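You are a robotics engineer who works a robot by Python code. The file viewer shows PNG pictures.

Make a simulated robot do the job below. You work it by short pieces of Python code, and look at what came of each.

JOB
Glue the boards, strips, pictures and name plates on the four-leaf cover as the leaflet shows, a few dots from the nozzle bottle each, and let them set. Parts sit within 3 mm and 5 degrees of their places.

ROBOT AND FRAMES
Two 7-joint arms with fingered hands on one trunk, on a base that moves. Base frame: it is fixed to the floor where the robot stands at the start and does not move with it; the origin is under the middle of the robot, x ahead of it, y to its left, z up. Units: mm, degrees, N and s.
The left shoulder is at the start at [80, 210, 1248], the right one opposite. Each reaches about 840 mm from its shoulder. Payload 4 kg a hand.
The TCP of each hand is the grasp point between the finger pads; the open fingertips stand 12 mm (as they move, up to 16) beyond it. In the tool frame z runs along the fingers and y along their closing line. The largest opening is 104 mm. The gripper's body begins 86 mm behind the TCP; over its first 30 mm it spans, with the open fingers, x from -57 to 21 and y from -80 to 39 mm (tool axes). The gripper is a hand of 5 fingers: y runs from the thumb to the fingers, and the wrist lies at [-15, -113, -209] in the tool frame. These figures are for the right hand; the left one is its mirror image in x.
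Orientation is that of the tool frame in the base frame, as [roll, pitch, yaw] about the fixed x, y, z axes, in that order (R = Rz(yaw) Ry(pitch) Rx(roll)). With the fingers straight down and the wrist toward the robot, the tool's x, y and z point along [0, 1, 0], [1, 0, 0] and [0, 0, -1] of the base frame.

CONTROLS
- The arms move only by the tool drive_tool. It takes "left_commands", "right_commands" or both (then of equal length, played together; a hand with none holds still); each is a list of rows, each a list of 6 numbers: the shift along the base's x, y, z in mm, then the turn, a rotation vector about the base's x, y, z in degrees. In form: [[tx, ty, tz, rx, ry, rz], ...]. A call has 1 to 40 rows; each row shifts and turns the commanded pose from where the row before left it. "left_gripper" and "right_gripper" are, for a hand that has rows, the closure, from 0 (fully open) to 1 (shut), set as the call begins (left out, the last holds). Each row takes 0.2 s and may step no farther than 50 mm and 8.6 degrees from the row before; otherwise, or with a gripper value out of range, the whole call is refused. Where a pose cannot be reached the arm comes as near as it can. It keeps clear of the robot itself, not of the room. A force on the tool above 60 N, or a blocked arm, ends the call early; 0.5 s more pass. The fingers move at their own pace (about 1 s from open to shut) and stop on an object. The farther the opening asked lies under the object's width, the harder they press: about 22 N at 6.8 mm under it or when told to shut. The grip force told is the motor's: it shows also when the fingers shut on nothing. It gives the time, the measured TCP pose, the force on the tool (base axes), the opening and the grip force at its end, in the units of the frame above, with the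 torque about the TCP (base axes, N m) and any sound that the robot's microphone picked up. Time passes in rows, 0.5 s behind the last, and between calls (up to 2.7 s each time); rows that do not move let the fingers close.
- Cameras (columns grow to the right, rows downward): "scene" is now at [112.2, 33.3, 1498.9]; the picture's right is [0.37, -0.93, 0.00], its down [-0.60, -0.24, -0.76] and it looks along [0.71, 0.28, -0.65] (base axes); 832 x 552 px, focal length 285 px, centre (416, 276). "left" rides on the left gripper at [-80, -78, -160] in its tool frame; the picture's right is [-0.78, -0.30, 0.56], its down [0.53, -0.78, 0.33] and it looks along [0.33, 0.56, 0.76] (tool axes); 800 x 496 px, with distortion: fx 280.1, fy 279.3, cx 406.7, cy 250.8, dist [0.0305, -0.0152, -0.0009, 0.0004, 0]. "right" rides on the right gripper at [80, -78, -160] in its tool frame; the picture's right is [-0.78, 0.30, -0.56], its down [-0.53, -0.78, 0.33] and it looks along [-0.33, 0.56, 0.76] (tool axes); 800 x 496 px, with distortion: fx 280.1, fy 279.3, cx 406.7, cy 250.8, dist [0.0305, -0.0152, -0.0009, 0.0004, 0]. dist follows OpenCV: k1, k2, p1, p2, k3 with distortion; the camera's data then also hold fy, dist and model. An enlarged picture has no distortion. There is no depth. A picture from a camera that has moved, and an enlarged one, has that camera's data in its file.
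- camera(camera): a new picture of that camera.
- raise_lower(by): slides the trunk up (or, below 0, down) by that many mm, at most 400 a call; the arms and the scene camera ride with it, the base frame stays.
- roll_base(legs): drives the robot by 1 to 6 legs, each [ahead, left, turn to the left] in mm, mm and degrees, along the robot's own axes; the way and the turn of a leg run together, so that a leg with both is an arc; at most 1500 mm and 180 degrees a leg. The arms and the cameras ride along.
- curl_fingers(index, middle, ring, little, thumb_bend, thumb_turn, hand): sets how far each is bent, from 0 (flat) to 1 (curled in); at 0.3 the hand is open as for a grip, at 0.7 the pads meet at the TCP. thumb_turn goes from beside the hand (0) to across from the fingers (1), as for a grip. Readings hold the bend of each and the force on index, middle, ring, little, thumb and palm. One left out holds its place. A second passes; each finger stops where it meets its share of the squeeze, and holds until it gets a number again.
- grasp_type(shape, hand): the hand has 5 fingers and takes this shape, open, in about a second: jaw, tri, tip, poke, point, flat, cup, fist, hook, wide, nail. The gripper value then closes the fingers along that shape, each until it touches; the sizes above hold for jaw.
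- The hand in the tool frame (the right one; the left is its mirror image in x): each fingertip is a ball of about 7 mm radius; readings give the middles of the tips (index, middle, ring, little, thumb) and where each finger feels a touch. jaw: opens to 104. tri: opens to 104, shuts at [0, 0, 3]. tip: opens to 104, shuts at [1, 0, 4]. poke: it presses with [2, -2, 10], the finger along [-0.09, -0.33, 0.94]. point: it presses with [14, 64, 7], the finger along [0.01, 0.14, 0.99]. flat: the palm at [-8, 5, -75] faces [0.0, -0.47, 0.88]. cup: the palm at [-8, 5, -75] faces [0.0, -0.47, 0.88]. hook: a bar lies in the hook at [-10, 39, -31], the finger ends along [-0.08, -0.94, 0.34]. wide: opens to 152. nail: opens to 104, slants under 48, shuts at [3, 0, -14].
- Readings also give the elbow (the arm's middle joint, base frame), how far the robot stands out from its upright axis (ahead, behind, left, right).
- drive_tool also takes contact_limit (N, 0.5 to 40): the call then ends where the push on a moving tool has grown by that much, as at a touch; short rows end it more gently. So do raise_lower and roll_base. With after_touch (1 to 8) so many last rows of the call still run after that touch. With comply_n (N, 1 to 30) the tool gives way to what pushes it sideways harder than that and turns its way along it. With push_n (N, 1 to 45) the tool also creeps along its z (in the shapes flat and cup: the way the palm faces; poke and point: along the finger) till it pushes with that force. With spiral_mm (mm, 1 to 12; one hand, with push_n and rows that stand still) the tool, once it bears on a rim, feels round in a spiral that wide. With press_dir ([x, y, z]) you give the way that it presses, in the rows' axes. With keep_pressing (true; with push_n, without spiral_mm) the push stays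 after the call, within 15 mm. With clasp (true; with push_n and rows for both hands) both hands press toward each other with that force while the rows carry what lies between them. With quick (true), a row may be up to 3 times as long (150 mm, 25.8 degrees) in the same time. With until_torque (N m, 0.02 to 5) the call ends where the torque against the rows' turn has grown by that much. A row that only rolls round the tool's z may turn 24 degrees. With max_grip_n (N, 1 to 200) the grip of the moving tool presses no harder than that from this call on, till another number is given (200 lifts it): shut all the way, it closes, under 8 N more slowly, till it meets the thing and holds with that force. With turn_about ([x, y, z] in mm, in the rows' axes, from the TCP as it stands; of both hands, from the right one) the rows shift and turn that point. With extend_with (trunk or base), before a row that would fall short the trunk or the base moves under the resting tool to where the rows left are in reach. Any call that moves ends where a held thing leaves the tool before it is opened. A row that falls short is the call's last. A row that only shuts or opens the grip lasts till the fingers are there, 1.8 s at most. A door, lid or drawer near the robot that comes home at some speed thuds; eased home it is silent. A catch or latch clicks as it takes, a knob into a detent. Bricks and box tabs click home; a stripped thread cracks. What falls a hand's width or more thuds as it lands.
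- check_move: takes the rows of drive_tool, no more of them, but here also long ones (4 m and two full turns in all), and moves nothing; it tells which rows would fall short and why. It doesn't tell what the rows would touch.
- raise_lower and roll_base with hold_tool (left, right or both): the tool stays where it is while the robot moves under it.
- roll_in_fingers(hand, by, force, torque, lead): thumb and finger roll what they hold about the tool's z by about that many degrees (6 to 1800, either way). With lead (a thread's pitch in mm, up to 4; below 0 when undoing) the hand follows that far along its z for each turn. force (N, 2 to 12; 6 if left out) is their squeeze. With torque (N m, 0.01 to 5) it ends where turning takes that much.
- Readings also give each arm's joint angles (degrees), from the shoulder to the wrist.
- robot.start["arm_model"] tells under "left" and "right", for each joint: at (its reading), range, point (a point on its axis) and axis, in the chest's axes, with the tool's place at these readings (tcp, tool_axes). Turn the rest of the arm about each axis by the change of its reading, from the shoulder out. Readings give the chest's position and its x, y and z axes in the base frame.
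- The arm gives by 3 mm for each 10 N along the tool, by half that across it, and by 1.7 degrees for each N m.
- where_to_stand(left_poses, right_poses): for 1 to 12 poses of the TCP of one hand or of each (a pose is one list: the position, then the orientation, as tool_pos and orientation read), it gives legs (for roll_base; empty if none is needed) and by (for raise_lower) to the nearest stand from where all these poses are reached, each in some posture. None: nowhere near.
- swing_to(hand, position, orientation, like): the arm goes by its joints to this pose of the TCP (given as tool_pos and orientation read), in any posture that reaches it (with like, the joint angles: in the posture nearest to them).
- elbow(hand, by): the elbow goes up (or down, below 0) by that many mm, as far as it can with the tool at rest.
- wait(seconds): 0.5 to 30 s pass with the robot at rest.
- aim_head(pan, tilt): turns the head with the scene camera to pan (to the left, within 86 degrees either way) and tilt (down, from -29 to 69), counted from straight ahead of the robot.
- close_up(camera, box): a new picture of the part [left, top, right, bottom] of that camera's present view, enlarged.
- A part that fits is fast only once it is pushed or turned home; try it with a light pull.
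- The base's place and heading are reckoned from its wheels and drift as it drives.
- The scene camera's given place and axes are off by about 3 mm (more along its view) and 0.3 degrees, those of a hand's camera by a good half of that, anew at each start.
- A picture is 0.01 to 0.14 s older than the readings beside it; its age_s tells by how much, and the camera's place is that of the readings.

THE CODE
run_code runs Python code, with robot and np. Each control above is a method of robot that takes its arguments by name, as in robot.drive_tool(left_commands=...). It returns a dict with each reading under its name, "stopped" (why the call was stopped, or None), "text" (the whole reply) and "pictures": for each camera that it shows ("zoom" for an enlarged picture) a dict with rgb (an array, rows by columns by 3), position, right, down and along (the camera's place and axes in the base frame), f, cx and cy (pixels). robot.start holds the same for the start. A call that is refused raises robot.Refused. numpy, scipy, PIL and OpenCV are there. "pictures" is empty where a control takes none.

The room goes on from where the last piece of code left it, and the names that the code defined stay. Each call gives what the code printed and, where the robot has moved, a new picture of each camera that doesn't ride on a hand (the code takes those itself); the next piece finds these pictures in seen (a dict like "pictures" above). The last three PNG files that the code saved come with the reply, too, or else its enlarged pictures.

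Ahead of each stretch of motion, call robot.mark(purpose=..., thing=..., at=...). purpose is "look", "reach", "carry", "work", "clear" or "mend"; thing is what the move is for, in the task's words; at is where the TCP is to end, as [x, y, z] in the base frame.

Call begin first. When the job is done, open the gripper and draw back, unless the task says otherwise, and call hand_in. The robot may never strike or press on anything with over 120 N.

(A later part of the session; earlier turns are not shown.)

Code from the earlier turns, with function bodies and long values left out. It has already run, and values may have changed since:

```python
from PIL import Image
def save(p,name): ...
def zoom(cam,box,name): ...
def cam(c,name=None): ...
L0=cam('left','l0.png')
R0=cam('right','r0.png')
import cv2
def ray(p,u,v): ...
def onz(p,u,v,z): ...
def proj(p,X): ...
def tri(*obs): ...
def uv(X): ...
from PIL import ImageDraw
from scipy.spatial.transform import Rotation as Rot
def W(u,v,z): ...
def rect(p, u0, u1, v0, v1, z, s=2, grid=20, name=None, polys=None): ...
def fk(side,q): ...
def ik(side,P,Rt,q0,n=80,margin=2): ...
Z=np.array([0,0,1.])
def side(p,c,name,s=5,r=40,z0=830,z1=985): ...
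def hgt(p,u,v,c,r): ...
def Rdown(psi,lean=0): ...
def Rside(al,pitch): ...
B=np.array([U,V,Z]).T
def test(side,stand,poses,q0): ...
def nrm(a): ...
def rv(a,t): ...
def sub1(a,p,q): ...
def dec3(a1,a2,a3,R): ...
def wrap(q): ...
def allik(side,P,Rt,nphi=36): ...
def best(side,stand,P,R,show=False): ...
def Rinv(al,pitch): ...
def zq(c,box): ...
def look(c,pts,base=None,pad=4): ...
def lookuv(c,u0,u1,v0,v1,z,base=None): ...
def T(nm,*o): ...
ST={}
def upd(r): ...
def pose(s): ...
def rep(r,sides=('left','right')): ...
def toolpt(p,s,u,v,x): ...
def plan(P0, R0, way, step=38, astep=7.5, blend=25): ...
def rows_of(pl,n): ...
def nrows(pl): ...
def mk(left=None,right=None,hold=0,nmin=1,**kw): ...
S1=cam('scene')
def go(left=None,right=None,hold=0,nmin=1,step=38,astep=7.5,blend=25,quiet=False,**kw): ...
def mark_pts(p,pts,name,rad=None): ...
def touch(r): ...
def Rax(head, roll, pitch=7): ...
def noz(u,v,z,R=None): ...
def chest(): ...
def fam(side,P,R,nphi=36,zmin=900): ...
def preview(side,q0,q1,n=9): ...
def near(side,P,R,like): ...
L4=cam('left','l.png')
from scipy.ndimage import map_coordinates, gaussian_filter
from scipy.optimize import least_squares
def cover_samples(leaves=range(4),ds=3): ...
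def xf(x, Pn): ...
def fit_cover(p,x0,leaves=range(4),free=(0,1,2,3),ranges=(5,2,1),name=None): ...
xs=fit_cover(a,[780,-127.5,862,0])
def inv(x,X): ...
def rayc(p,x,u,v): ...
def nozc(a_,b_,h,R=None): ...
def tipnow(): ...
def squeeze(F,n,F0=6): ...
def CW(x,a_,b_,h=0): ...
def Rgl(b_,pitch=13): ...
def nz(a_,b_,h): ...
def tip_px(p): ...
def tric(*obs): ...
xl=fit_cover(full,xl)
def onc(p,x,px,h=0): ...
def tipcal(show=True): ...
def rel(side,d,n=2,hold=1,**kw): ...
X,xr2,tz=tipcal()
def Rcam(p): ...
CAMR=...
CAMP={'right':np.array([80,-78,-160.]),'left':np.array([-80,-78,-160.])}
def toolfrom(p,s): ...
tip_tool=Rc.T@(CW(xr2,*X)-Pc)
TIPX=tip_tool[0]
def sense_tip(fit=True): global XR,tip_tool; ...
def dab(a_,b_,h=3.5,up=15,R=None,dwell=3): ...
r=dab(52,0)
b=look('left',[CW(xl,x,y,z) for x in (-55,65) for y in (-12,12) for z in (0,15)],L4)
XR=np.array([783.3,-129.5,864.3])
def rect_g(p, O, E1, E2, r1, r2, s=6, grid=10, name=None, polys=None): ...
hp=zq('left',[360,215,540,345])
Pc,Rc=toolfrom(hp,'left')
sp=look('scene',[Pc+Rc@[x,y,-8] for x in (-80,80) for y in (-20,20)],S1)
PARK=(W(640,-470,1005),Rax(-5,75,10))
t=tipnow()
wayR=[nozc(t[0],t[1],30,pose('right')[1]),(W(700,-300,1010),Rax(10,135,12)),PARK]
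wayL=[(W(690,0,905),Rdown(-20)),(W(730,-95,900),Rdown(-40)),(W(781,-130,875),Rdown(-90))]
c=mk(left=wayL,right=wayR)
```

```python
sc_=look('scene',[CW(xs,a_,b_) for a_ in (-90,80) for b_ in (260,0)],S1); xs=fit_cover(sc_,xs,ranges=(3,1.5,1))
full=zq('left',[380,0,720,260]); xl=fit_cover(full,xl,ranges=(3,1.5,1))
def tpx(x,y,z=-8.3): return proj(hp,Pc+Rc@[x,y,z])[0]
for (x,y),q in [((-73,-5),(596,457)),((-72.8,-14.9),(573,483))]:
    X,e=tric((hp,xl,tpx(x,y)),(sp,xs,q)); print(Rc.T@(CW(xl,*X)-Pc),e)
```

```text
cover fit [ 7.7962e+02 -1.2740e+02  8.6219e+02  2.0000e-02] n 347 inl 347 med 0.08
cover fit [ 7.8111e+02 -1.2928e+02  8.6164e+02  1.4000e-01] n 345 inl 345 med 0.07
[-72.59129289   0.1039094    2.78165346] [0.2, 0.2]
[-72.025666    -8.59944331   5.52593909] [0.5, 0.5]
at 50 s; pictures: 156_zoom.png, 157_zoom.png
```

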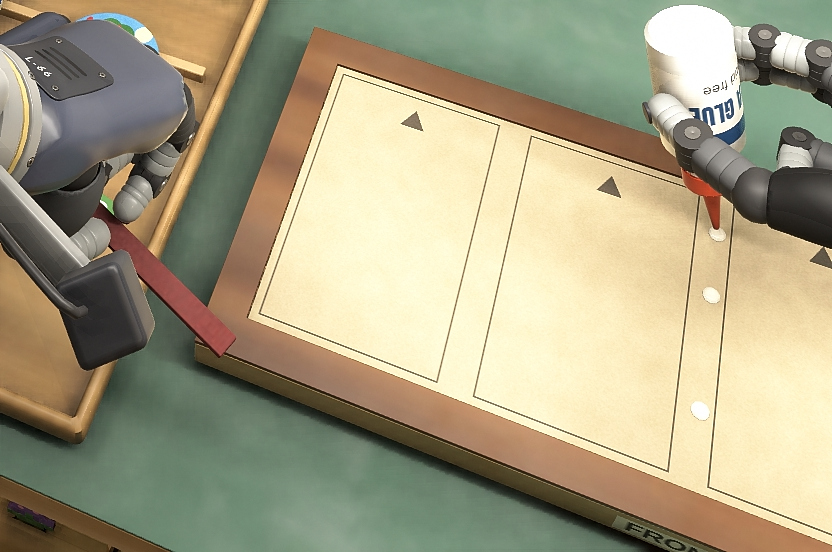

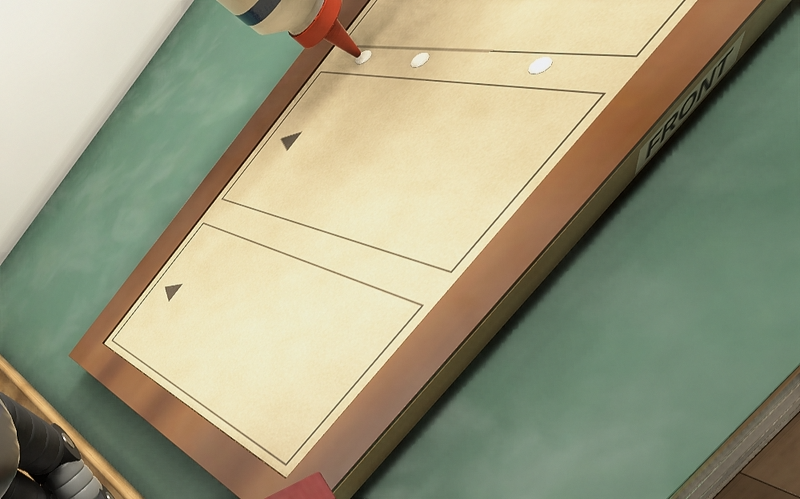

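```python
wayL=[(W(690,0,908),Rdown(-20)),(W(730,-95,905),Rdown(-40)),(W(784.5,-134,880),Rdown(-90))]
robot.mark(purpose='carry',thing='first strip to the middle gap; bottle withdraws',at=W(784.5,-134,858).tolist())
r=go(left=wayL,right=wayR,hold=2); touch(r)
L5=cam('left','l.png'); hp=zq('left',[300,130,600,420]); save(hp,'z1.png')
sp=look('scene',[CW(xs,a_,b_,h) for a_ in (-85,85) for b_ in (70,-70) for h in (0,30)],S1); save(sp,'z2.png')
```

```text
t 55.0 stopped: None 
  left uvz [ 783.5 -133.9  879.4] ori [179.9, 0.3, 9.7] F [1.2, -0.4, -0.2] w 4.8 gf 4.7 ff [5.2, 0.0, 0.0, 0.0, 5.1, 0.0]
     tips [[-3.7, 8.8, -12.9], [8.6, -3.4, -56.7], [24.4, -5.2, -63.8], [35.7, -6.5, -69.1], [-2.8, -12.7, -15.8]] q [-47, 45, 43, 64, 8, -92, -78]
  right uvz [ 640.5 -470.  1004.7] ori [137.2, 14.8, 97.1] F [-0.4, -0.7, -0.8] w 29.8 gf 6.0 ff [3.6, 3.1, 0.0, 0.0, 7.0, 0.0]
     tips [[8.5, 20.0, 3.8], [-8.3, 19.9, 4.6], [-25.6, -3.7, -65.0], [-36.2, -6.0, -70.9], [0.2, -28.5, 3.2]] q [-20, -52, 63, 120, -68, 27, 95]
['left_touch: [[1.7, 3.1, -7.9], -, -, -, [1.4, -7.2, -7.6]]', 'right_touch: [[9.1, 16.0, 4.3], [-7.3, 15.0, 2.9], -, -, [-0.8, -21.7, 4.1]]']
at 55 s; pictures: scene, l.png, z1.png, z2.png
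```

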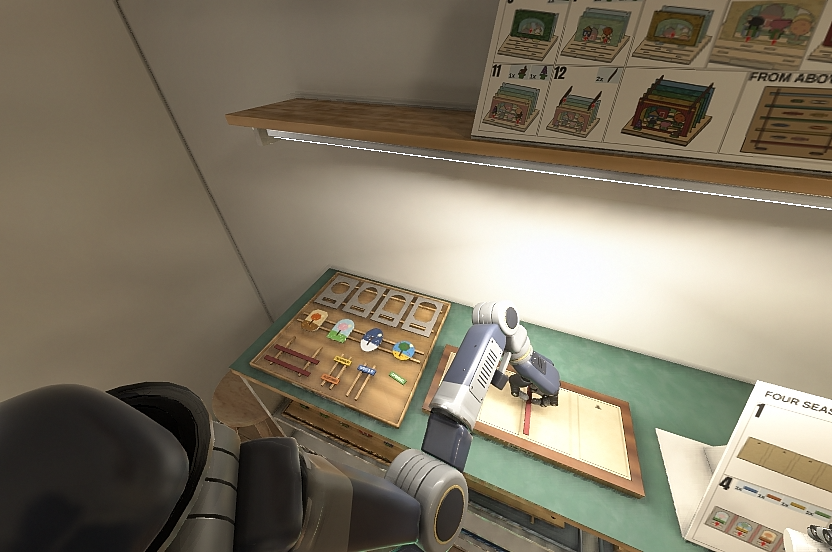

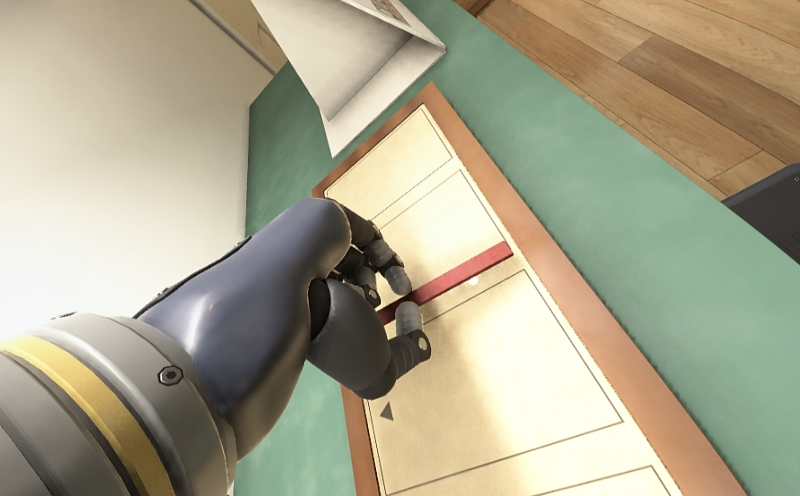

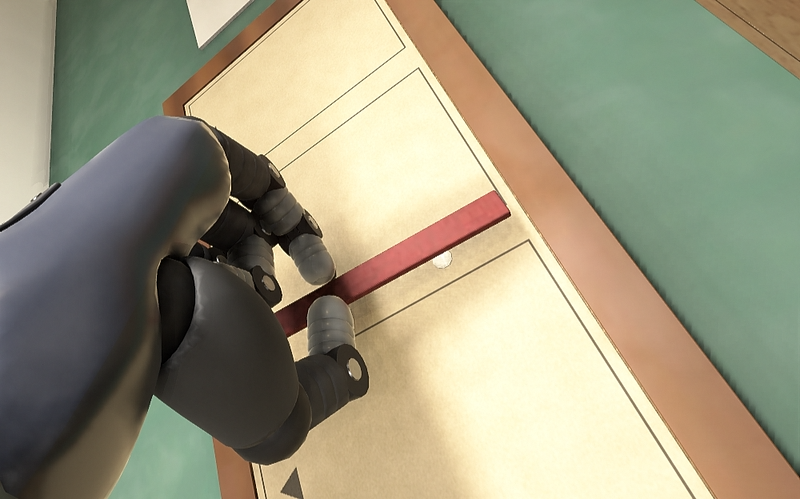

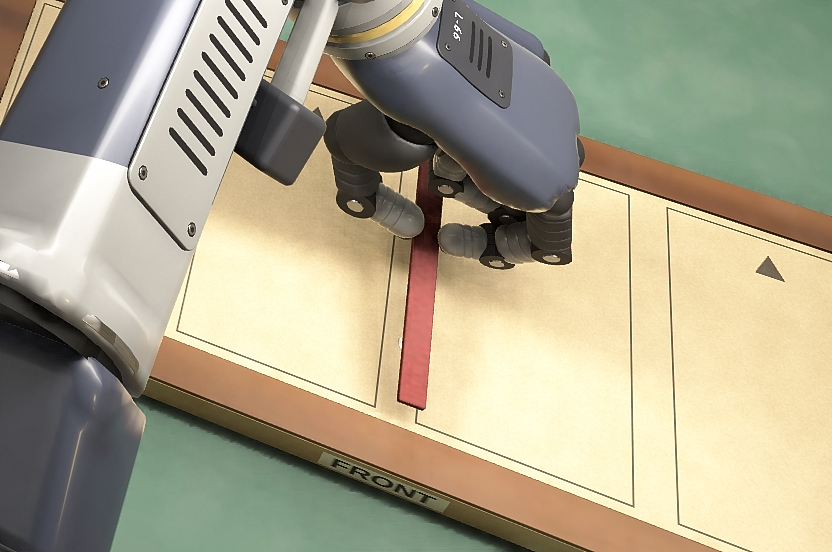

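```python
def poly_rect(L,Wd): return np.array([(-L/2,-Wd/2),(L/2,-Wd/2),(L/2,Wd/2),(-L/2,Wd/2)],float)   # (a,b), counter-clockwise from above
def samples(polys,ds=2.0,trim=1.2):
    Pn=[];Tn=[]
    for pl in polys:
        pl=np.array(pl,float)
        for i in range(len(pl)):
            p0=pl[i];p1=pl[(i+1)%len(pl)]; L=np.linalg.norm(p1-p0)
            ts=[L/2] if L<2*trim+ds else np.linspace(trim,L-trim,int((L-2*trim)/ds)+1)
            for t in ts: Pn.append(np.r_[p0+(p1-p0)*t/L,0]); Tn.append(np.r_[(p1-p0)/L,0])
    return np.array(Pn),np.array(Tn)
def Rof(y): return (Rot.from_euler('z',y[3],degrees=True)*Rot.from_rotvec(np.radians([y[4],y[5],0]))).as_matrix()
def put(y,Pn): return Pn@Rof(y).T+np.array(y[:3])
def fit_part(views,polys,th,y0,free=(0,1,3),ranges=(3,1.5,.8),names=None,keep=None,ds=2.0,verbose=True,prior=None):
    # views: (picture, frame x); y = a,b,h of the top face,yaw,rx,ry in that frame
    Pn,Tn=samples(polys,ds); Nn=np.cross(Tn,Z)
    if keep is not None: k=keep(Pn); Pn,Tn,Nn=Pn[k],Tn[k],Nn[k]
    y=np.array(y0,float); free=list(free); y00=y.copy()
    G=[gaussian_filter(np.asarray(p['rgb']).astype(float),(.8,.8,0)) for p,_ in views]
    for rg in ranges:
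        data=[]
        for (p,x),g in zip(views,G):
            h,w=g.shape[:2]; oc=inv(x,np.array(p['position'])); ol=Rof(y).T@(oc-y[:3])
            facing=((ol-Pn)*Nn).sum(1)>0; Q=Pn.copy(); Q[facing,2]=-th
            offs=np.arange(-rg-.5,rg+.51,.1)
            q=proj(p,xf(x,put(y,(Q[:,None]+offs[None,:,None]*Nn[:,None]).reshape(-1,3)))).reshape(len(Q),-1,2)
            ins=((q[...,0]>2)&(q[...,0]<w-2)&(q[...,1]>2)&(q[...,1]<h-2)).all(1)
            I=np.stack([map_coordinates(g[...,c],[q[...,1]-.5,q[...,0]-.5],order=1,mode='nearest') for c in range(3)],-1)
            gr=np.linalg.norm(I[:,6:]-I[:,:-6],axis=2)[:,2:-2]; j=gr.argmax(1)
            ok=ins&(gr.max(1)>22)&(j>0)&(j<gr.shape[1]-1)
            obs=q[np.arange(len(Q)),j+5][ok]
            xy=np.c_[(obs[:,0]-p['cx'])/p['f'],(obs[:,1]-p['cy'])/p['f'],np.ones(len(obs))]@Rcam(p).T
            D=Rot.from_euler('z',-x[3],degrees=True).apply(xy@B) if len(obs) else np.zeros((0,3))
            data.append((oc,D,Q[ok],Tn[ok],obs,Q))
        def res(z,pr=True):
            yy=y.copy(); yy[free]=z; out=[]
            for oc,D,Q,Tq,_,_ in data:
                n=np.cross(D,Tq@Rof(yy).T); n/=np.linalg.norm(n,axis=1)[:,None]; out.append(((put(yy,Q)-oc)*n).sum(1))
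            if pr and prior is not None: out.append((yy-y00)*np.array(prior))
            return np.concatenate(out)
        s=least_squares(res,y[free],loss='cauchy',f_scale=.18*rg); y[free]=s.x
    e=res(s.x,False)
    if verbose: print('part fit',y.round(2).tolist(),'n',len(e),'inl',(abs(e)<.3).sum(),'med',np.median(abs(e)).round(2))
    for (p,x),dt,nm in zip(views,data,names or []):
        I=Image.fromarray(np.asarray(p['rgb']).astype(np.uint8)); d=ImageDraw.Draw(I)
        for qq in proj(p,xf(x,put(y,dt[5]))): d.ellipse([qq[0]-.8,qq[1]-.8,qq[0]+.8,qq[1]+.8],fill=(0,255,0))
        I.save(nm)
    return y
STRIP=[poly_rect(140,10)]
xl=fit_cover(hp,[781.1,-130,862.5,0],ranges=(3.5,1.5,1)); xs=fit_cover(sp,xs,ranges=(3,1.5,1))
def tool_in(p,x,s='left'):
    Pc,Rc=toolfrom(p,s); Rz=Rot.from_euler('z',-x[3],degrees=True).as_matrix(); return inv(x,Pc),Rz@B.T@Rc
Pt,Rt=tool_in(hp,xl); print('TCP',Pt.round(1),Rt.round(3))
c0=Pt+Rt@[-3.4,-3.5,-8]
hp2=look('left',[CW(xl,a_,b_,h) for a_ in (-78,30) for b_ in (12,-12) for h in (5,30)],L5)
y=fit_part([(hp2,xl),(sp,xs)],STRIP,3,[*c0,0,0,-10],free=range(6),names=['z1.png','z2.png'],keep=lambda P:(P[:,0]<-6))
```

```text
cover fit [ 7.8185e+02 -1.3001e+02  8.6160e+02  5.0000e-02] n 156 inl 151 med 0.02
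cover fit [ 7.7979e+02 -1.2738e+02  8.6170e+02  3.0000e-02] n 245 inl 243 med 0.06
TCP [ 2.7 -3.7 16.5] [[ 1.     0.003 -0.003]
 [ 0.003 -1.    -0.006]
 [-0.003  0.006 -1.   ]]
part fit [-1.76, 0.72, 27.49, 1.6, -10.01, -8.96] n 104 inl 102 med 0.09
at 55 s; pictures: z1.png, z2.png
```

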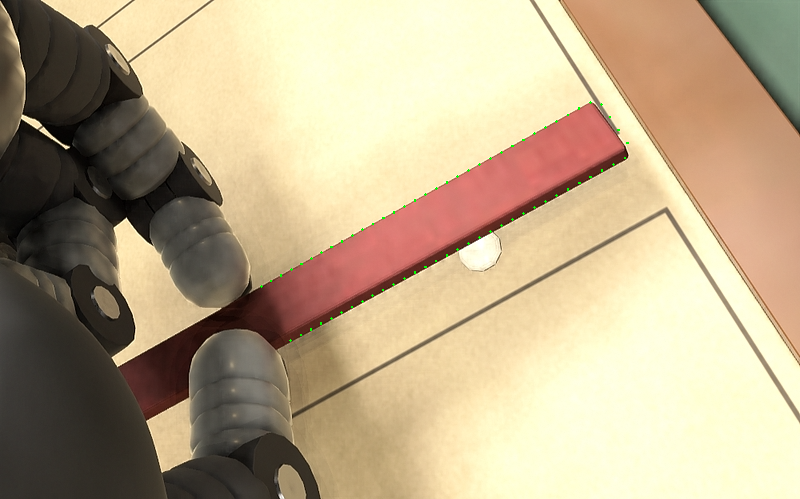

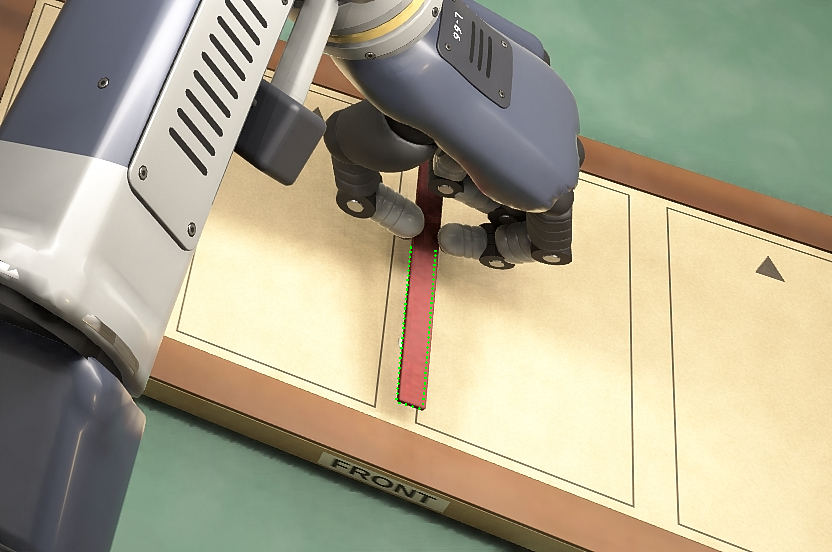

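```python
def relmove(side,d,yaw=0,about=(0,0,0),prof=(.45,.35,.2),hold=1,tilt=(0,0),**kw):
    # d: shift (u,v,z) of the point 'about' (offset from the TCP, bench axes); yaw about z
    rvv=np.array([tilt[0],tilt[1],yaw],float); ab=np.array(about,float); dd=np.array(d,float)+ab-Rot.from_rotvec(np.radians(rvv)).apply(ab)
    rows=[list(B@dd*k)+list(B@rvv*k) for k in prof]+[[0]*6]*hold
    r=robot.drive_tool(**{side+'_commands':rows},**kw); upd(r)
    if r['stopped']: print('STOP',r['stopped'])
    return r
r=relmove('left',[1.0,-0.7,-18.5],yaw=-1.6,about=(-3.5,4.4,0),prof=(.3,.3,.2,.12,.08),hold=2); rep(r,['left']); touch(r)
hp=zq('left',[300,130,600,420]); xl=fit_cover(hp,xl,ranges=(3,1.5,1)); L5=cam('left')
sp=look('scene',[CW(xs,a_,b_,h) for a_ in (-85,85) for b_ in (70,-70) for h in (0,30)],S1); xs=fit_cover(sp,xs,ranges=(3,1.5,1))
Pt,Rt=tool_in(hp,xl); print('TCP',Pt.round(1))
hp2=look('left',[CW(xl,a_,b_,h) for a_ in (-78,30) for b_ in (12,-12) for h in (0,15)],L5)
y=fit_part([(hp2,xl),(sp,xs)],STRIP,3,[0,0,6.5,0,0,-3],free=range(6),names=['z1.png','z2.png'],keep=lambda P:(P[:,0]<-6),ranges=(2,1.2,.8))
```

```text
STOP stopped in row 3 (left hand): the held thing left the tool; the commanded pose is now the measured one
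t 56.1 stopped: stopped in row 3 (left hand): the held thing left the tool; the commanded pose is now the measured one 
  left uvz [ 786.3 -134.   870.2] ori [-179.8, 0.0, 8.9] F [0.6, -0.2, 0.3] w 0.0 gf 4.1 ff [0.1, 0.0, 0.0, 0.1, 0.1, 0.1]
     tips [[-4.0, 5.6, -13.0], [9.2, -4.3, -47.9], [25.5, -7.3, -56.2], [37.1, -8.5, -62.2], [-3.9, -8.3, -15.3]] q [-46, 45, 43, 63, 8, -91, -79]
['right_touch: [[7.8, 15.4, 4.7], [-8.1, 14.9, 3.3], -, -, [0.3, -22.7, 4.3]]']
cover fit [ 7.8335e+02 -1.3065e+02  8.6185e+02  5.0000e-02] n 170 inl 162 med 0.05
cover fit [ 7.7994e+02 -1.2750e+02  8.6157e+02  3.0000e-02] n 255 inl 255 med 0.09
TCP [ 3.  -4.1  8.4]
part fit [-0.78, 2.14, 12.39, 0.38, -3.25, -6.64] n 103 inl 67 med 0.16
at 56 s; pictures: scene, z1.png, z2.png
```

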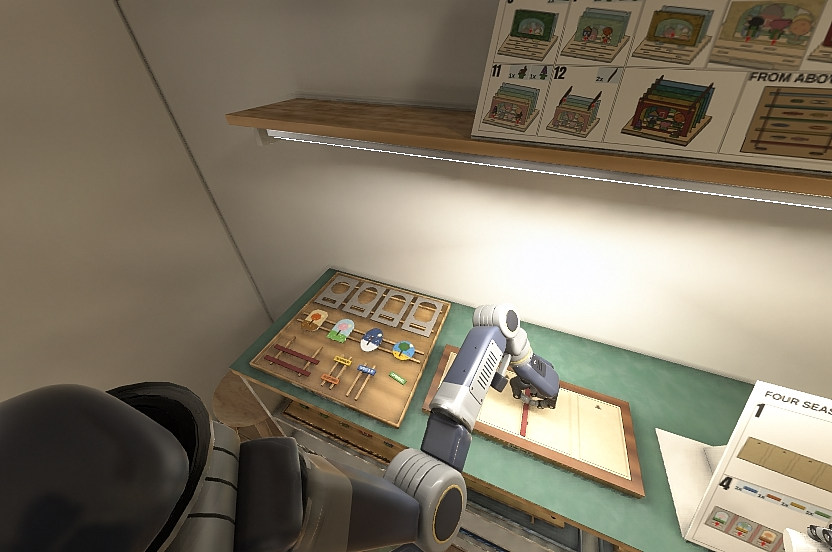

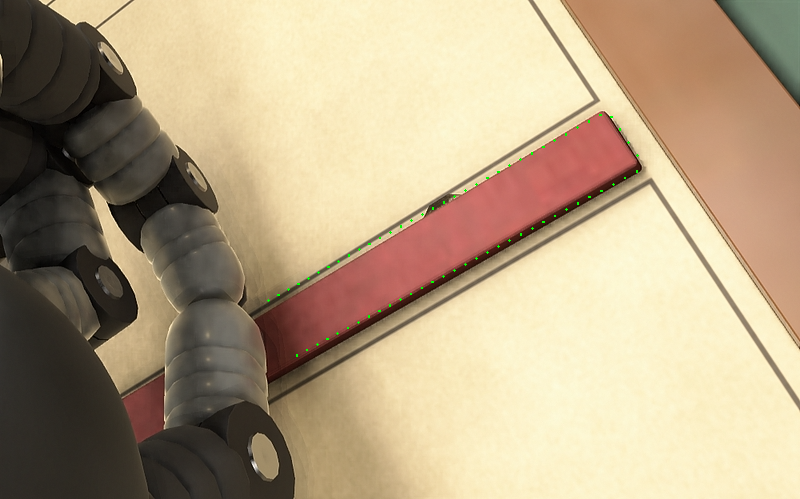

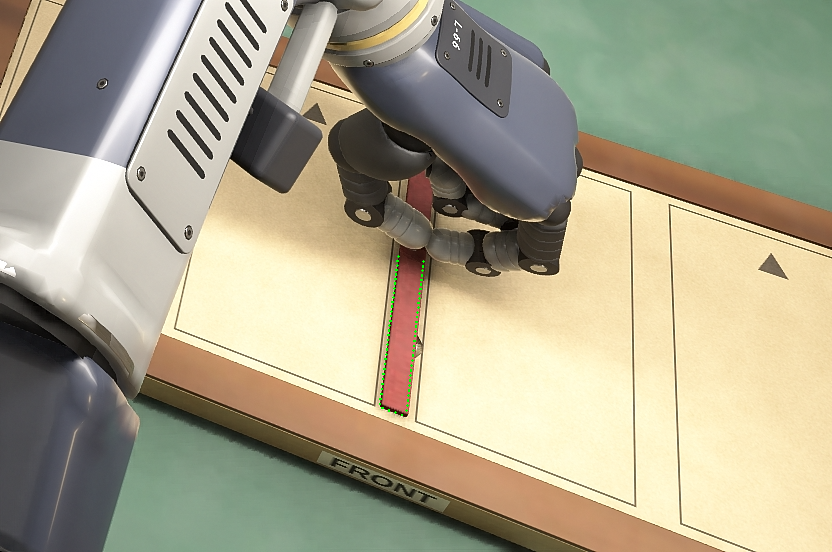

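```python
y=fit_part([(hp2,xl),(sp,xs)],STRIP,3,[0,1.5,3,0,0,0],free=(0,1,2,3),names=['z1.png','z2.png'],keep=lambda P:(P[:,0]<-8),ranges=(1.5,1,.7))
d=look('left',[CW(xl,a_,b_,0) for a_ in (-50,-30) for b_ in (10,-12)],L5); save(d,'z3.png')
def rectc(p,x,ra,rb,h=0,s=6,grid=10,name='z1.png',polys=None):
    O=CW(x,0,0,h); return rect_g(p,O,CW(x,1,0,h)-O,CW(x,0,1,h)-O,ra,rb,s,grid,name,polys)
rectc(sp,xs,(-80,60),(-30,30),3,6,5,'z2.png');
```

```text
part fit [0.11, 0.43, 3.3, -0.64, 0.0, 0.0] n 72 inl 70 med 0.03
at 56 s; pictures: z1.png, z3.png, z2.png
```

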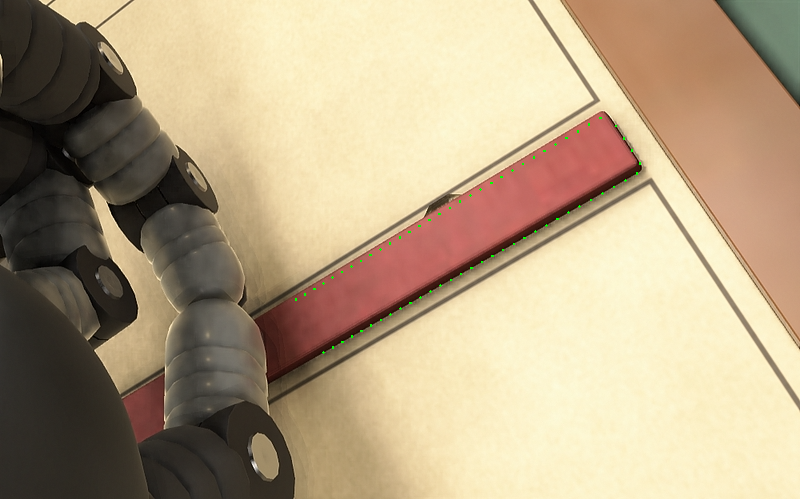

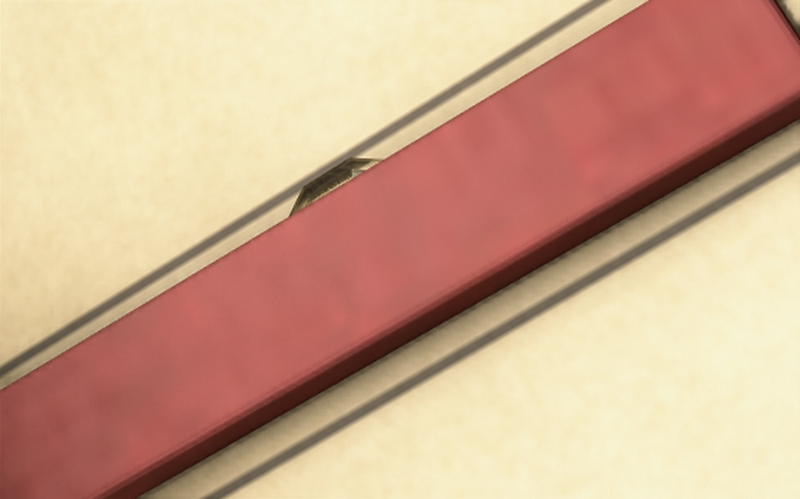

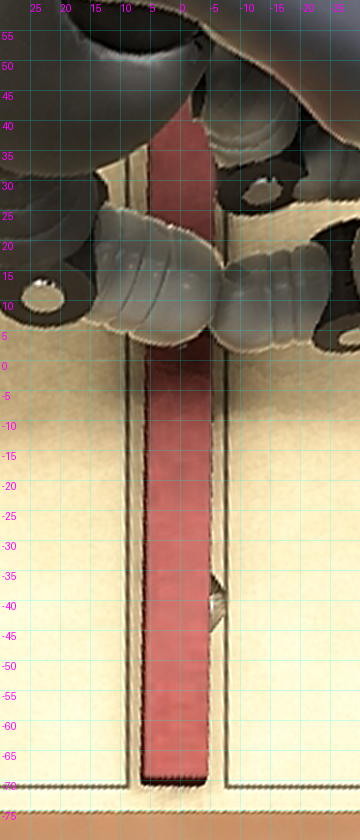

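```python
robot.mark(purpose='work',thing='first strip, press onto the glue',at=(pose('left')[0]+B@[0,10,-12]).tolist())
r=relmove('left',[0,9.8,-9.5],prof=(.4,.4,.2),hold=0)
r=robot.drive_tool(left_commands=[[0]*6]*5,push_n=3); rep(r,['left']); touch(r); print([l for l in r['text'].split('\n') if 'mean' in l or 'push' in l])
hp=zq('left',[300,130,600,420]); xl=fit_cover(hp,xl,ranges=(3,1.5,1)); Pt,Rt=tool_in(hp,xl); print('TCP',Pt.round(1)); save(hp,'z1.png')
```

```text
t 58.3 stopped: None 
  left uvz [ 785.6 -124.6  858.5] ori [179.9, 0.0, 8.9] F [0.4, -1.4, 3.6] w 0.0 gf 4.9 ff [0.0, 0.0, 0.0, 0.0, 0.0, 0.1]
     tips [[-5.3, 2.1, -13.8], [8.6, -3.2, -57.3], [24.8, -5.1, -64.2], [36.0, -6.8, -69.4], [-3.3, -7.0, -16.4]] q [-45, 43, 43, 62, 9, -90, -80]
['right_touch: [[7.4, 15.8, 5.4], [-9.1, 15.4, 4.5], -, -, [0.5, -22.6, 3.5]]']
['left_mean force: [0.05, -0.28, 1.42]', 'right_mean force: [0.25, 0.05, -0.9]']
cover fit [ 7.8295e+02 -1.3038e+02  8.6249e+02  1.1000e-01] n 168 inl 166 med 0.04
TCP [ 3.4  5.1 -3.9]
at 58 s; pictures: scene, z1.png
```

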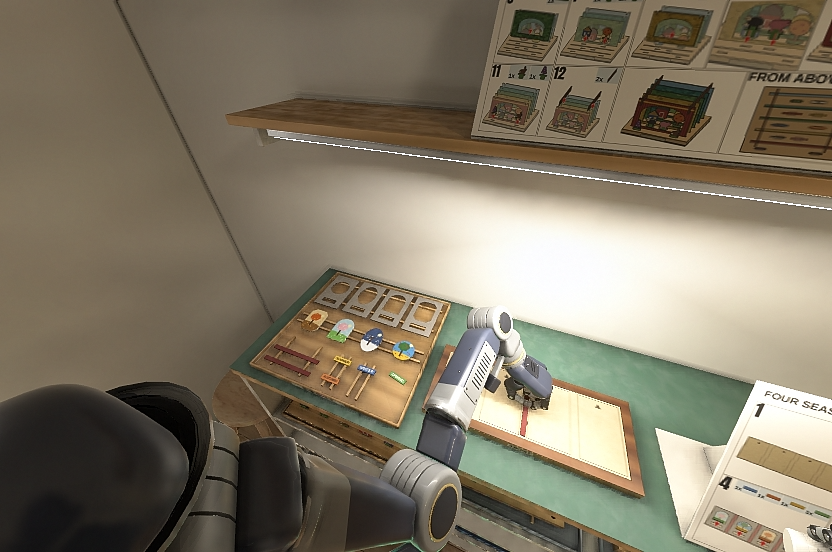

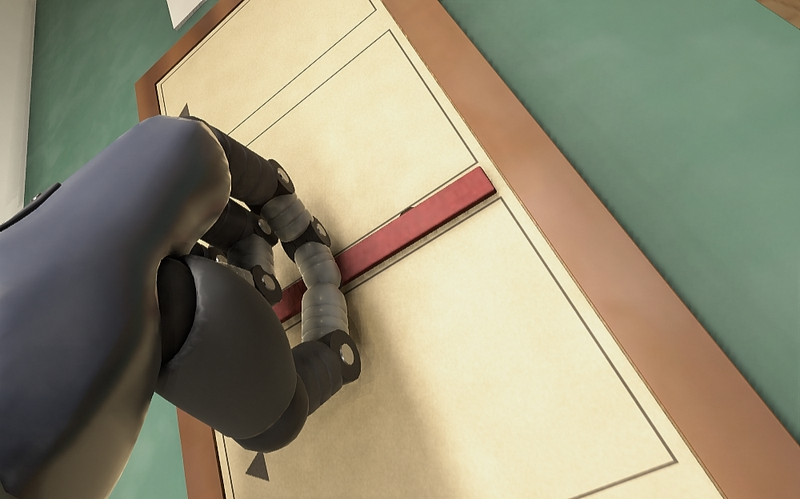

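```python
L5=cam('left'); hp2=look('left',[CW(xl,a_,b_,h) for a_ in (-78,30) for b_ in (12,-12) for h in (0,15)],L5)
sp=look('scene',[CW(xs,a_,b_,h) for a_ in (-85,85) for b_ in (70,-70) for h in (0,30)],S1); xs=fit_cover(sp,xs,ranges=(3,1.5,1))
STRIP=[poly_rect(140,11)]
y=fit_part([(hp2,xl),(sp,xs)],STRIP,3,[0,-0.5,3,0,0,0],free=(0,1,2,3),names=['z1.png','z2.png'],keep=lambda P:(P[:,0]<-8),ranges=(1.5,1,.7))
rectc(sp,xs,(-80,60),(-30,30),3,6,5,'z2.png');
```

```text
cover fit [ 7.8012e+02 -1.2741e+02  8.6132e+02  2.0000e-02] n 251 inl 247 med 0.08
part fit [-0.04, -0.01, 3.65, -0.69, 0.0, 0.0] n 126 inl 111 med 0.04
at 58 s; pictures: z1.png, z2.png
```

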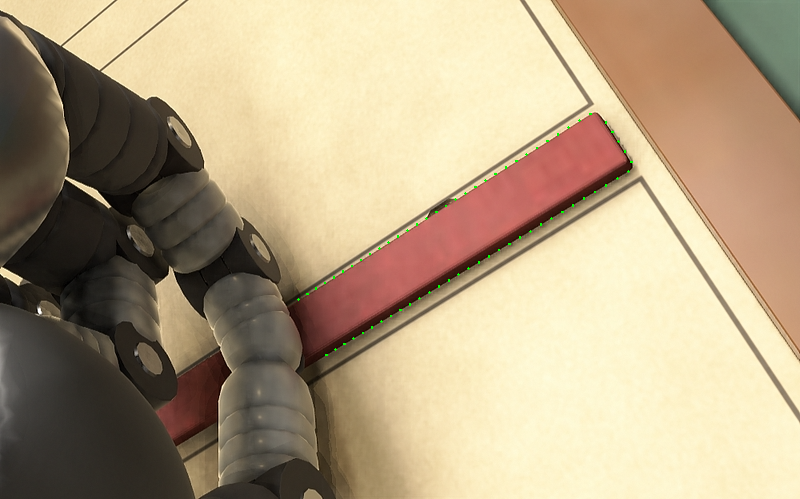

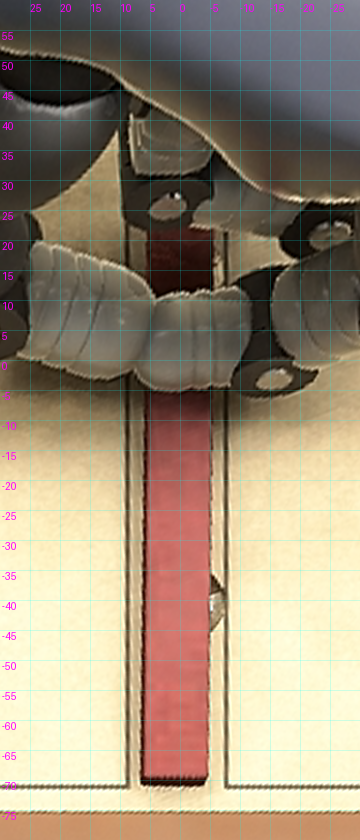

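```python
robot.mark(purpose='clear',thing='first strip',at=(pose('left')[0]+[0,0,35]).tolist())
r=relmove('left',[0,0,35],prof=(.25,.45,.3),hold=0)
r=robot.grasp_type(shape='tip',hand='left'); rep(r,['left'])
wayL=[(W(790,150,925),Rdown(-40)),(W(720,400,915),Rdown(0)),(W(700,443,890),Rdown(0))]
wayR=[(W(670,-330,1010),Rax(5,140,12)),nz(-48,70,50),nz(-48,100,15)]
c=mk(left=wayL,right=wayR); print(len(c['left_commands']),robot.check_move(**c)['text'].split('\n')[0])
```

```text
t 60.3 stopped: None 
  left uvz [ 786.  -121.5  891.6] ori [-180.0, 0.0, 8.9] F [1.0, 0.8, -0.3] w 92.7 gf 0.0 ff [0.0, 0.0, 0.1, 0.0, 0.1, 0.0]
     tips [[-0.9, 55.1, 2.9], [8.0, -3.8, -48.4], [24.2, -5.8, -57.5], [35.9, -8.1, -65.0], [-0.1, -57.0, 2.5]] q [-46, 45, 42, 66, 8, -95, -78]
20 every row is in reach
at 61 s; pictures: scene
```

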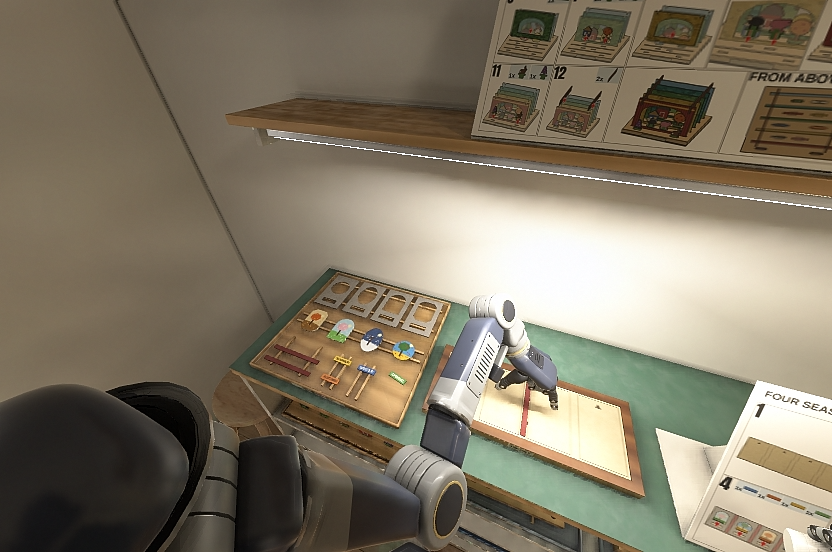

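```python
robot.mark(purpose='reach',thing='second strip; bottle to the left gap',at=W(700,443,866).tolist())
wayL[-1]=(W(700,443,882),Rdown(0))
r=go(left=wayL,right=wayR,left_gripper=0.81,hold=2)
t=sense_tip()
tz=zq('right',[250,200,560,496]); save(tz,'z2.png')
L5=cam('left'); hp=zq('left',[340,190,600,440]); save(hp,'z1.png')
```

```text
t 66.1 stopped: None 
  left uvz [698.3 440.3 883.4] ori [-179.8, -0.1, 99.4] F [1.1, 0.1, 0.5] w 18.1 gf 0.1 ff [0.0, 0.0, 0.0, 0.1, 0.0, 0.1]
     tips [[-0.5, 17.8, 4.5], [9.4, -3.4, -47.2], [24.9, -7.0, -56.0], [35.7, -8.6, -62.1], [0.0, -18.4, 2.9]] q [7, 35, 67, 93, 3, -96, -73]
  right uvz [749.3  -4.3 956.7] ori [-179.5, -76.9, 75.2] F [-0.6, 0.7, -0.2] w 28.0 gf 5.9 ff [4.0, 2.5, 0.1, 0.0, 6.6, 0.0]
     tips [[7.2, 19.9, 3.8], [-8.9, 20.7, 4.5], [-25.6, -3.7, -65.0], [-36.2, -6.0, -70.9], [0.1, -26.5, 3.1]] q [-80, -20, 38, 106, -44, -19, 140]
cover fit [ 7.8285e+02 -1.2961e+02  8.6585e+02  6.0000e-02] n 106 inl 103 med 0.07
tip [-47.3  98.7  14.6] tool [-81.8  -1.9 -10.8] XR [ 782.9 -128.8  864.9]
at 66 s; pictures: scene, z2.png, z1.png
```

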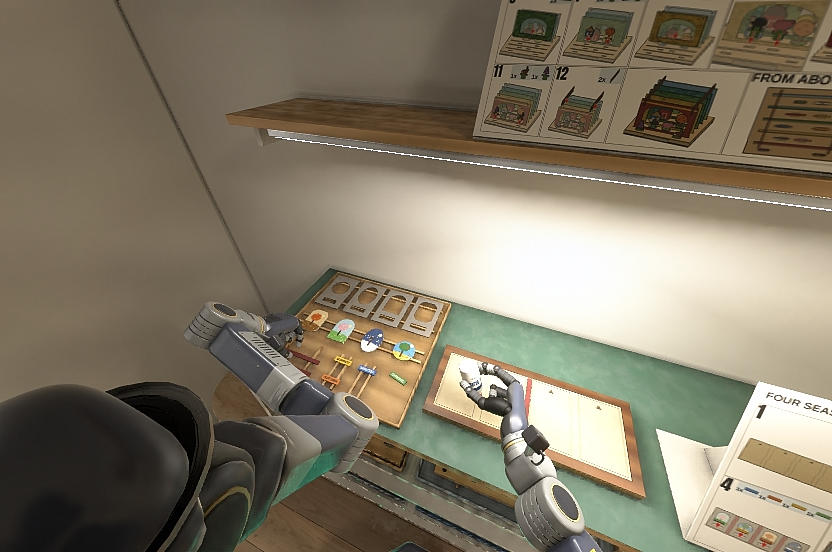

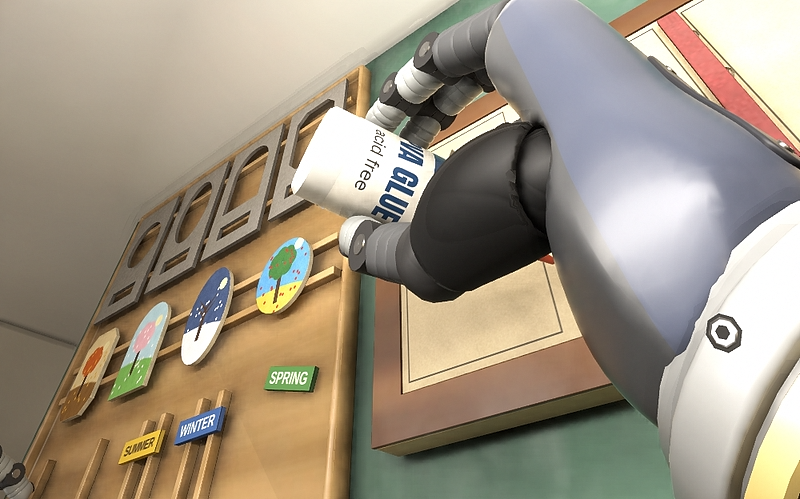

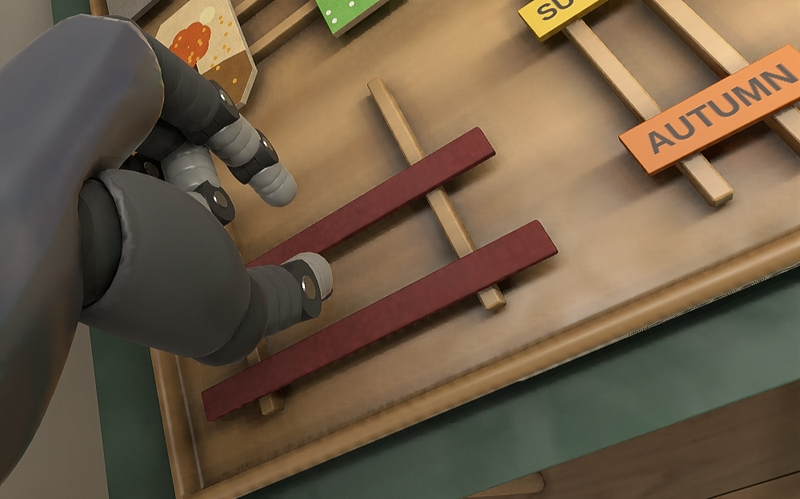

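```python
X0=np.zeros(4)
y3=fit_part([(hp,X0)],STRIP,3,[664,441,858,90,0,0],free=(0,1,2,3),names=['z1.png'])
y2=fit_part([(hp,X0)],STRIP,3,[700,y3[1],y3[2],90,0,0],free=(0,1,3),names=['z2.png'],keep=lambda P:P[:,0]<-15)
Pt,Rt=tool_in(hp,X0); print(Pt.round(1),Rt.round(3))
b=zq('left',[385,260,470,370]); Pc,Rc=toolfrom(b,'left'); mark_pts(b,[Pc+Rc@np.array(ST['left_fingertips'][i]) for i in (0,4)],'z3.png',7.5)
```

```text
part fit [668.14, 443.78, 844.46, 90.2, 0.0, 0.0] n 103 inl 100 med 0.02
part fit [700.87, 443.74, 844.46, 90.49, 0.0, 0.0] n 22 inl 22 med 0.06
[700.3 442.2 882.7] [[ 0.001  1.    -0.002]
 [ 1.    -0.001  0.005]
 [ 0.004 -0.002 -1.   ]]
at 66 s; pictures: z1.png, z2.png, z3.png
```

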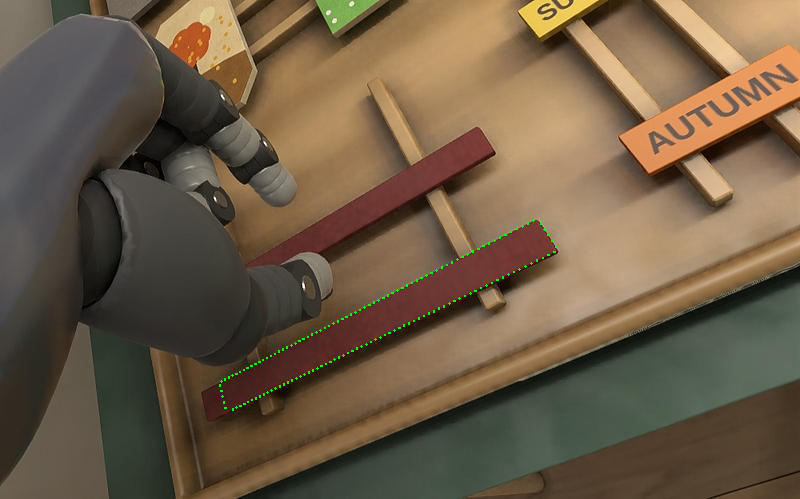

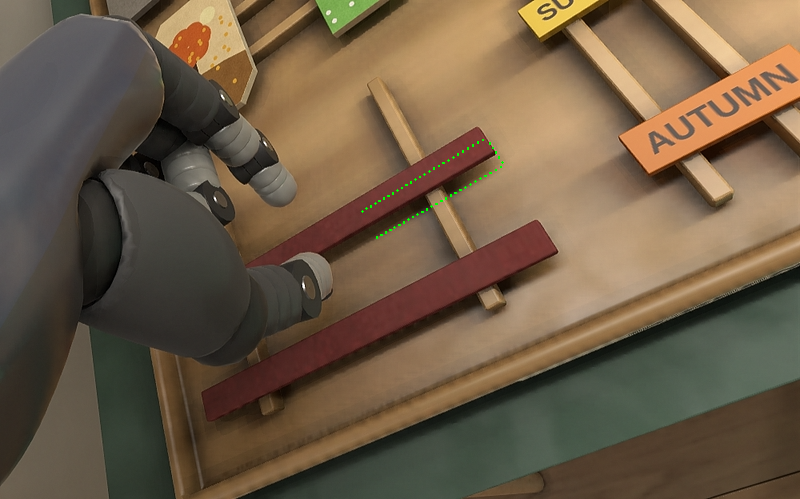

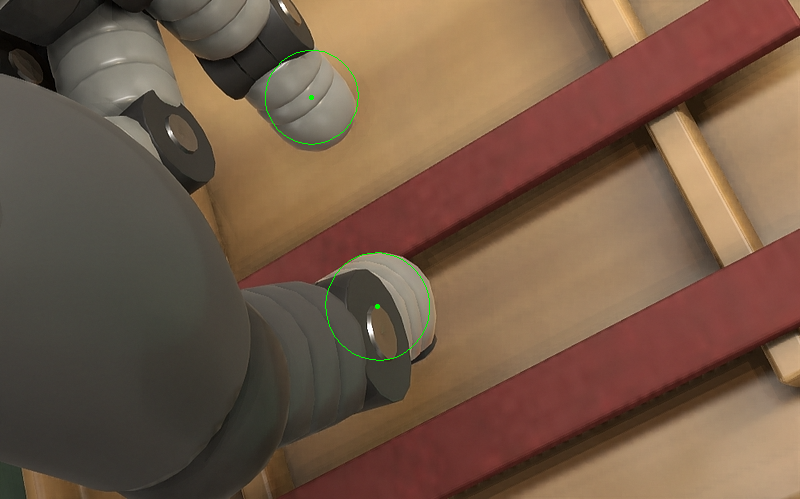

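```python
rect(hp,645,715,365,520,857.7,8,5,'z1.png');
def coarse(p,x,polys,th,y0,rg=5,keep=None,yaws=(0,)):
    Pn,Tn=samples(polys,2.0); Nn=np.cross(Tn,Z)
    if keep is not None: k=keep(Pn); Pn,Tn,Nn=Pn[k],Tn[k],Nn[k]
    g=gaussian_filter(np.asarray(p['rgb']).astype(np.float32),(1,1,0)); best=(-1,None)
    oc=inv(x,np.array(p['position']))
    for dy in yaws:
        y=np.array(y0,float); y[3]+=dy
        ol=Rof(y).T@(oc-y[:3]); Q=Pn.copy(); Q[((ol-Pn)*Nn).sum(1)>0,2]=-th
        A=put(y,Q+.5*Nn); Bq=put(y,Q-.5*Nn); ds=np.arange(-rg,rg+.1,.5); D=np.array([(i,j,0) for i in ds for j in ds])
        def col(Pp):
            q=proj(p,xf(x,(Pp[None]+D[:,None]).reshape(-1,3)))
            return np.stack([map_coordinates(g[...,c],[q[:,1]-.5,q[:,0]-.5],order=1,mode='nearest') for c in range(3)],-1).reshape(len(D),-1,3)
        sc=np.minimum(np.linalg.norm(col(A)-col(Bq),axis=2),45).sum(1); k=sc.argmax()
        if sc[k]>best[0]: yy=y.copy(); yy[:3]+=D[k]; best=(sc[k],yy)
    return best[1]
print(coarse(hp,X0,STRIP,3,[664,441,857.7,90,0,0]))
```

```text
[665.  443.5 857.7  90.    0.    0. ]
at 66 s; pictures: z1.png
```

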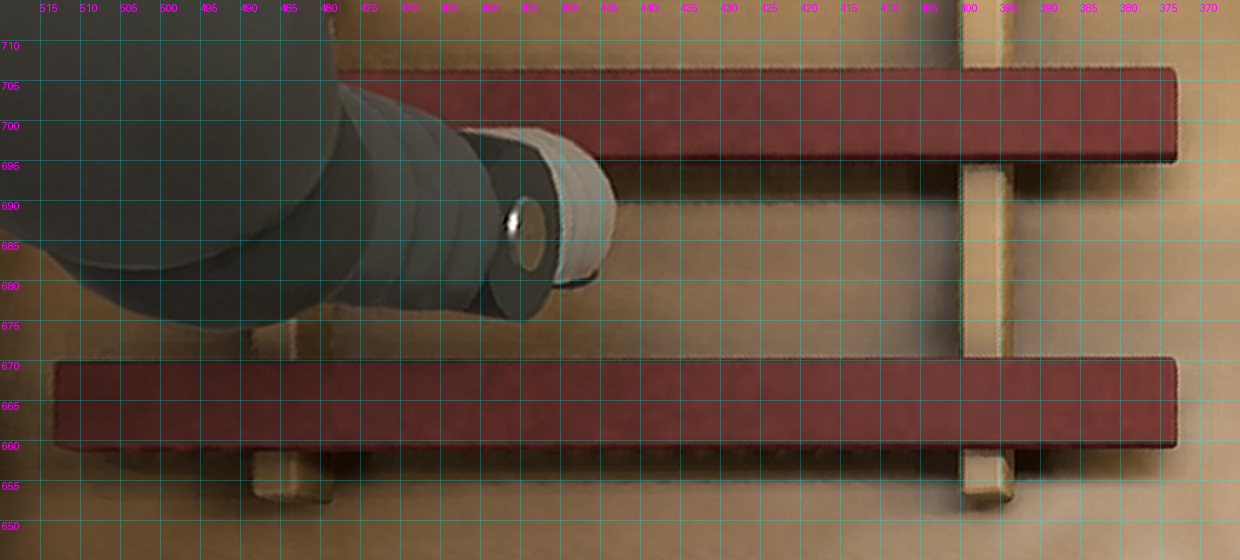

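```python
STRIP=[poly_rect(140,10.6)]
def dab_rows(t,dots,h=3.3,up=14,dwell=3,end_up=16):
    rows=[]; cur=np.array(t,float)
    def seg(way,step):
        nonlocal cur
        pl=plan(cur,np.eye(3),[(w,np.eye(3)) for w in way],step=step,blend=5); rr=rows_of(pl,nrows(pl)); rr[:,:3]=rr[:,:3]@B.T
        rows.extend(rr.tolist()); cur=np.array(way[-1],float)
    for i,(a_,b_) in enumerate(dots):
        if i==0: seg([(a_,b_,up-3),(a_,b_,h)] if np.hypot(cur[0]-a_,cur[1]-b_)>4 else [(a_,b_,h)],14)
        else: seg([(cur[0],cur[1],up),(a_,b_,up),(a_,b_,h)],26)
        rows.extend([[0]*6]*dwell)
    if end_up: seg([(cur[0],cur[1],end_up)],16)
    return rows
def glue(t,dots,**kw):
    rows=dab_rows(t,dots,**kw); tx=robot.check_move(right_commands=rows)['text'].split('\n')[0]
    if 'every row' not in tx: print(tx); raise RuntimeError('out of reach')
    r=robot.drive_tool(right_commands=rows); rep(r,[]); return r
robot.mark(purpose='reach',thing='second strip',at=W(701,443,862.8).tolist())
r=relmove('left',[0.8,1.0,862.8-882.7],prof=(.3,.35,.25,.1),hold=0); rep(r,['left'])
robot.mark(purpose='work',thing='glue dots for the second strip',at=nz(48,100,16)[0].tolist())
r=glue(t,[(-48,100),(20,100),(50,100)])
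sp=look('scene',[CW(xs,a_,b_,h) for a_ in (-85,85) for b_ in (170,30) for h in (0,30)],S1); xs=fit_cover(sp,xs,ranges=(3,1.5,1)); rectc(sp,xs,(-80,80),(30,170),0,5,10,'z2.png')
hp=zq('left',[340,190,600,440]); save(hp,'z1.png'); print(tool_in(hp,X0)[0])
```

```text
t 67.3 stopped: None 
  left uvz [699.  441.3 862.5] ori [-179.8, -0.1, 99.4] F [-0.2, -0.3, -0.4] w 18.1 gf 0.1 ff [0.0, 0.0, 0.1, 0.0, 0.0, 0.0]
     tips [[-0.5, 17.8, 4.5], [9.4, -3.4, -47.2], [24.9, -7.0, -56.0], [35.7, -8.6, -62.1], [0.0, -18.4, 2.9]] q [6, 34, 69, 91, 4, -93, -74]
t 72.2 stopped: None 
cover fit [ 7.7981e+02 -1.2730e+02  8.6177e+02  2.0000e-02] n 247 inl 246 med 0.06
[701.33772955 443.499737   862.17324245]
at 72 s; pictures: scene, z2.png, z1.png
```

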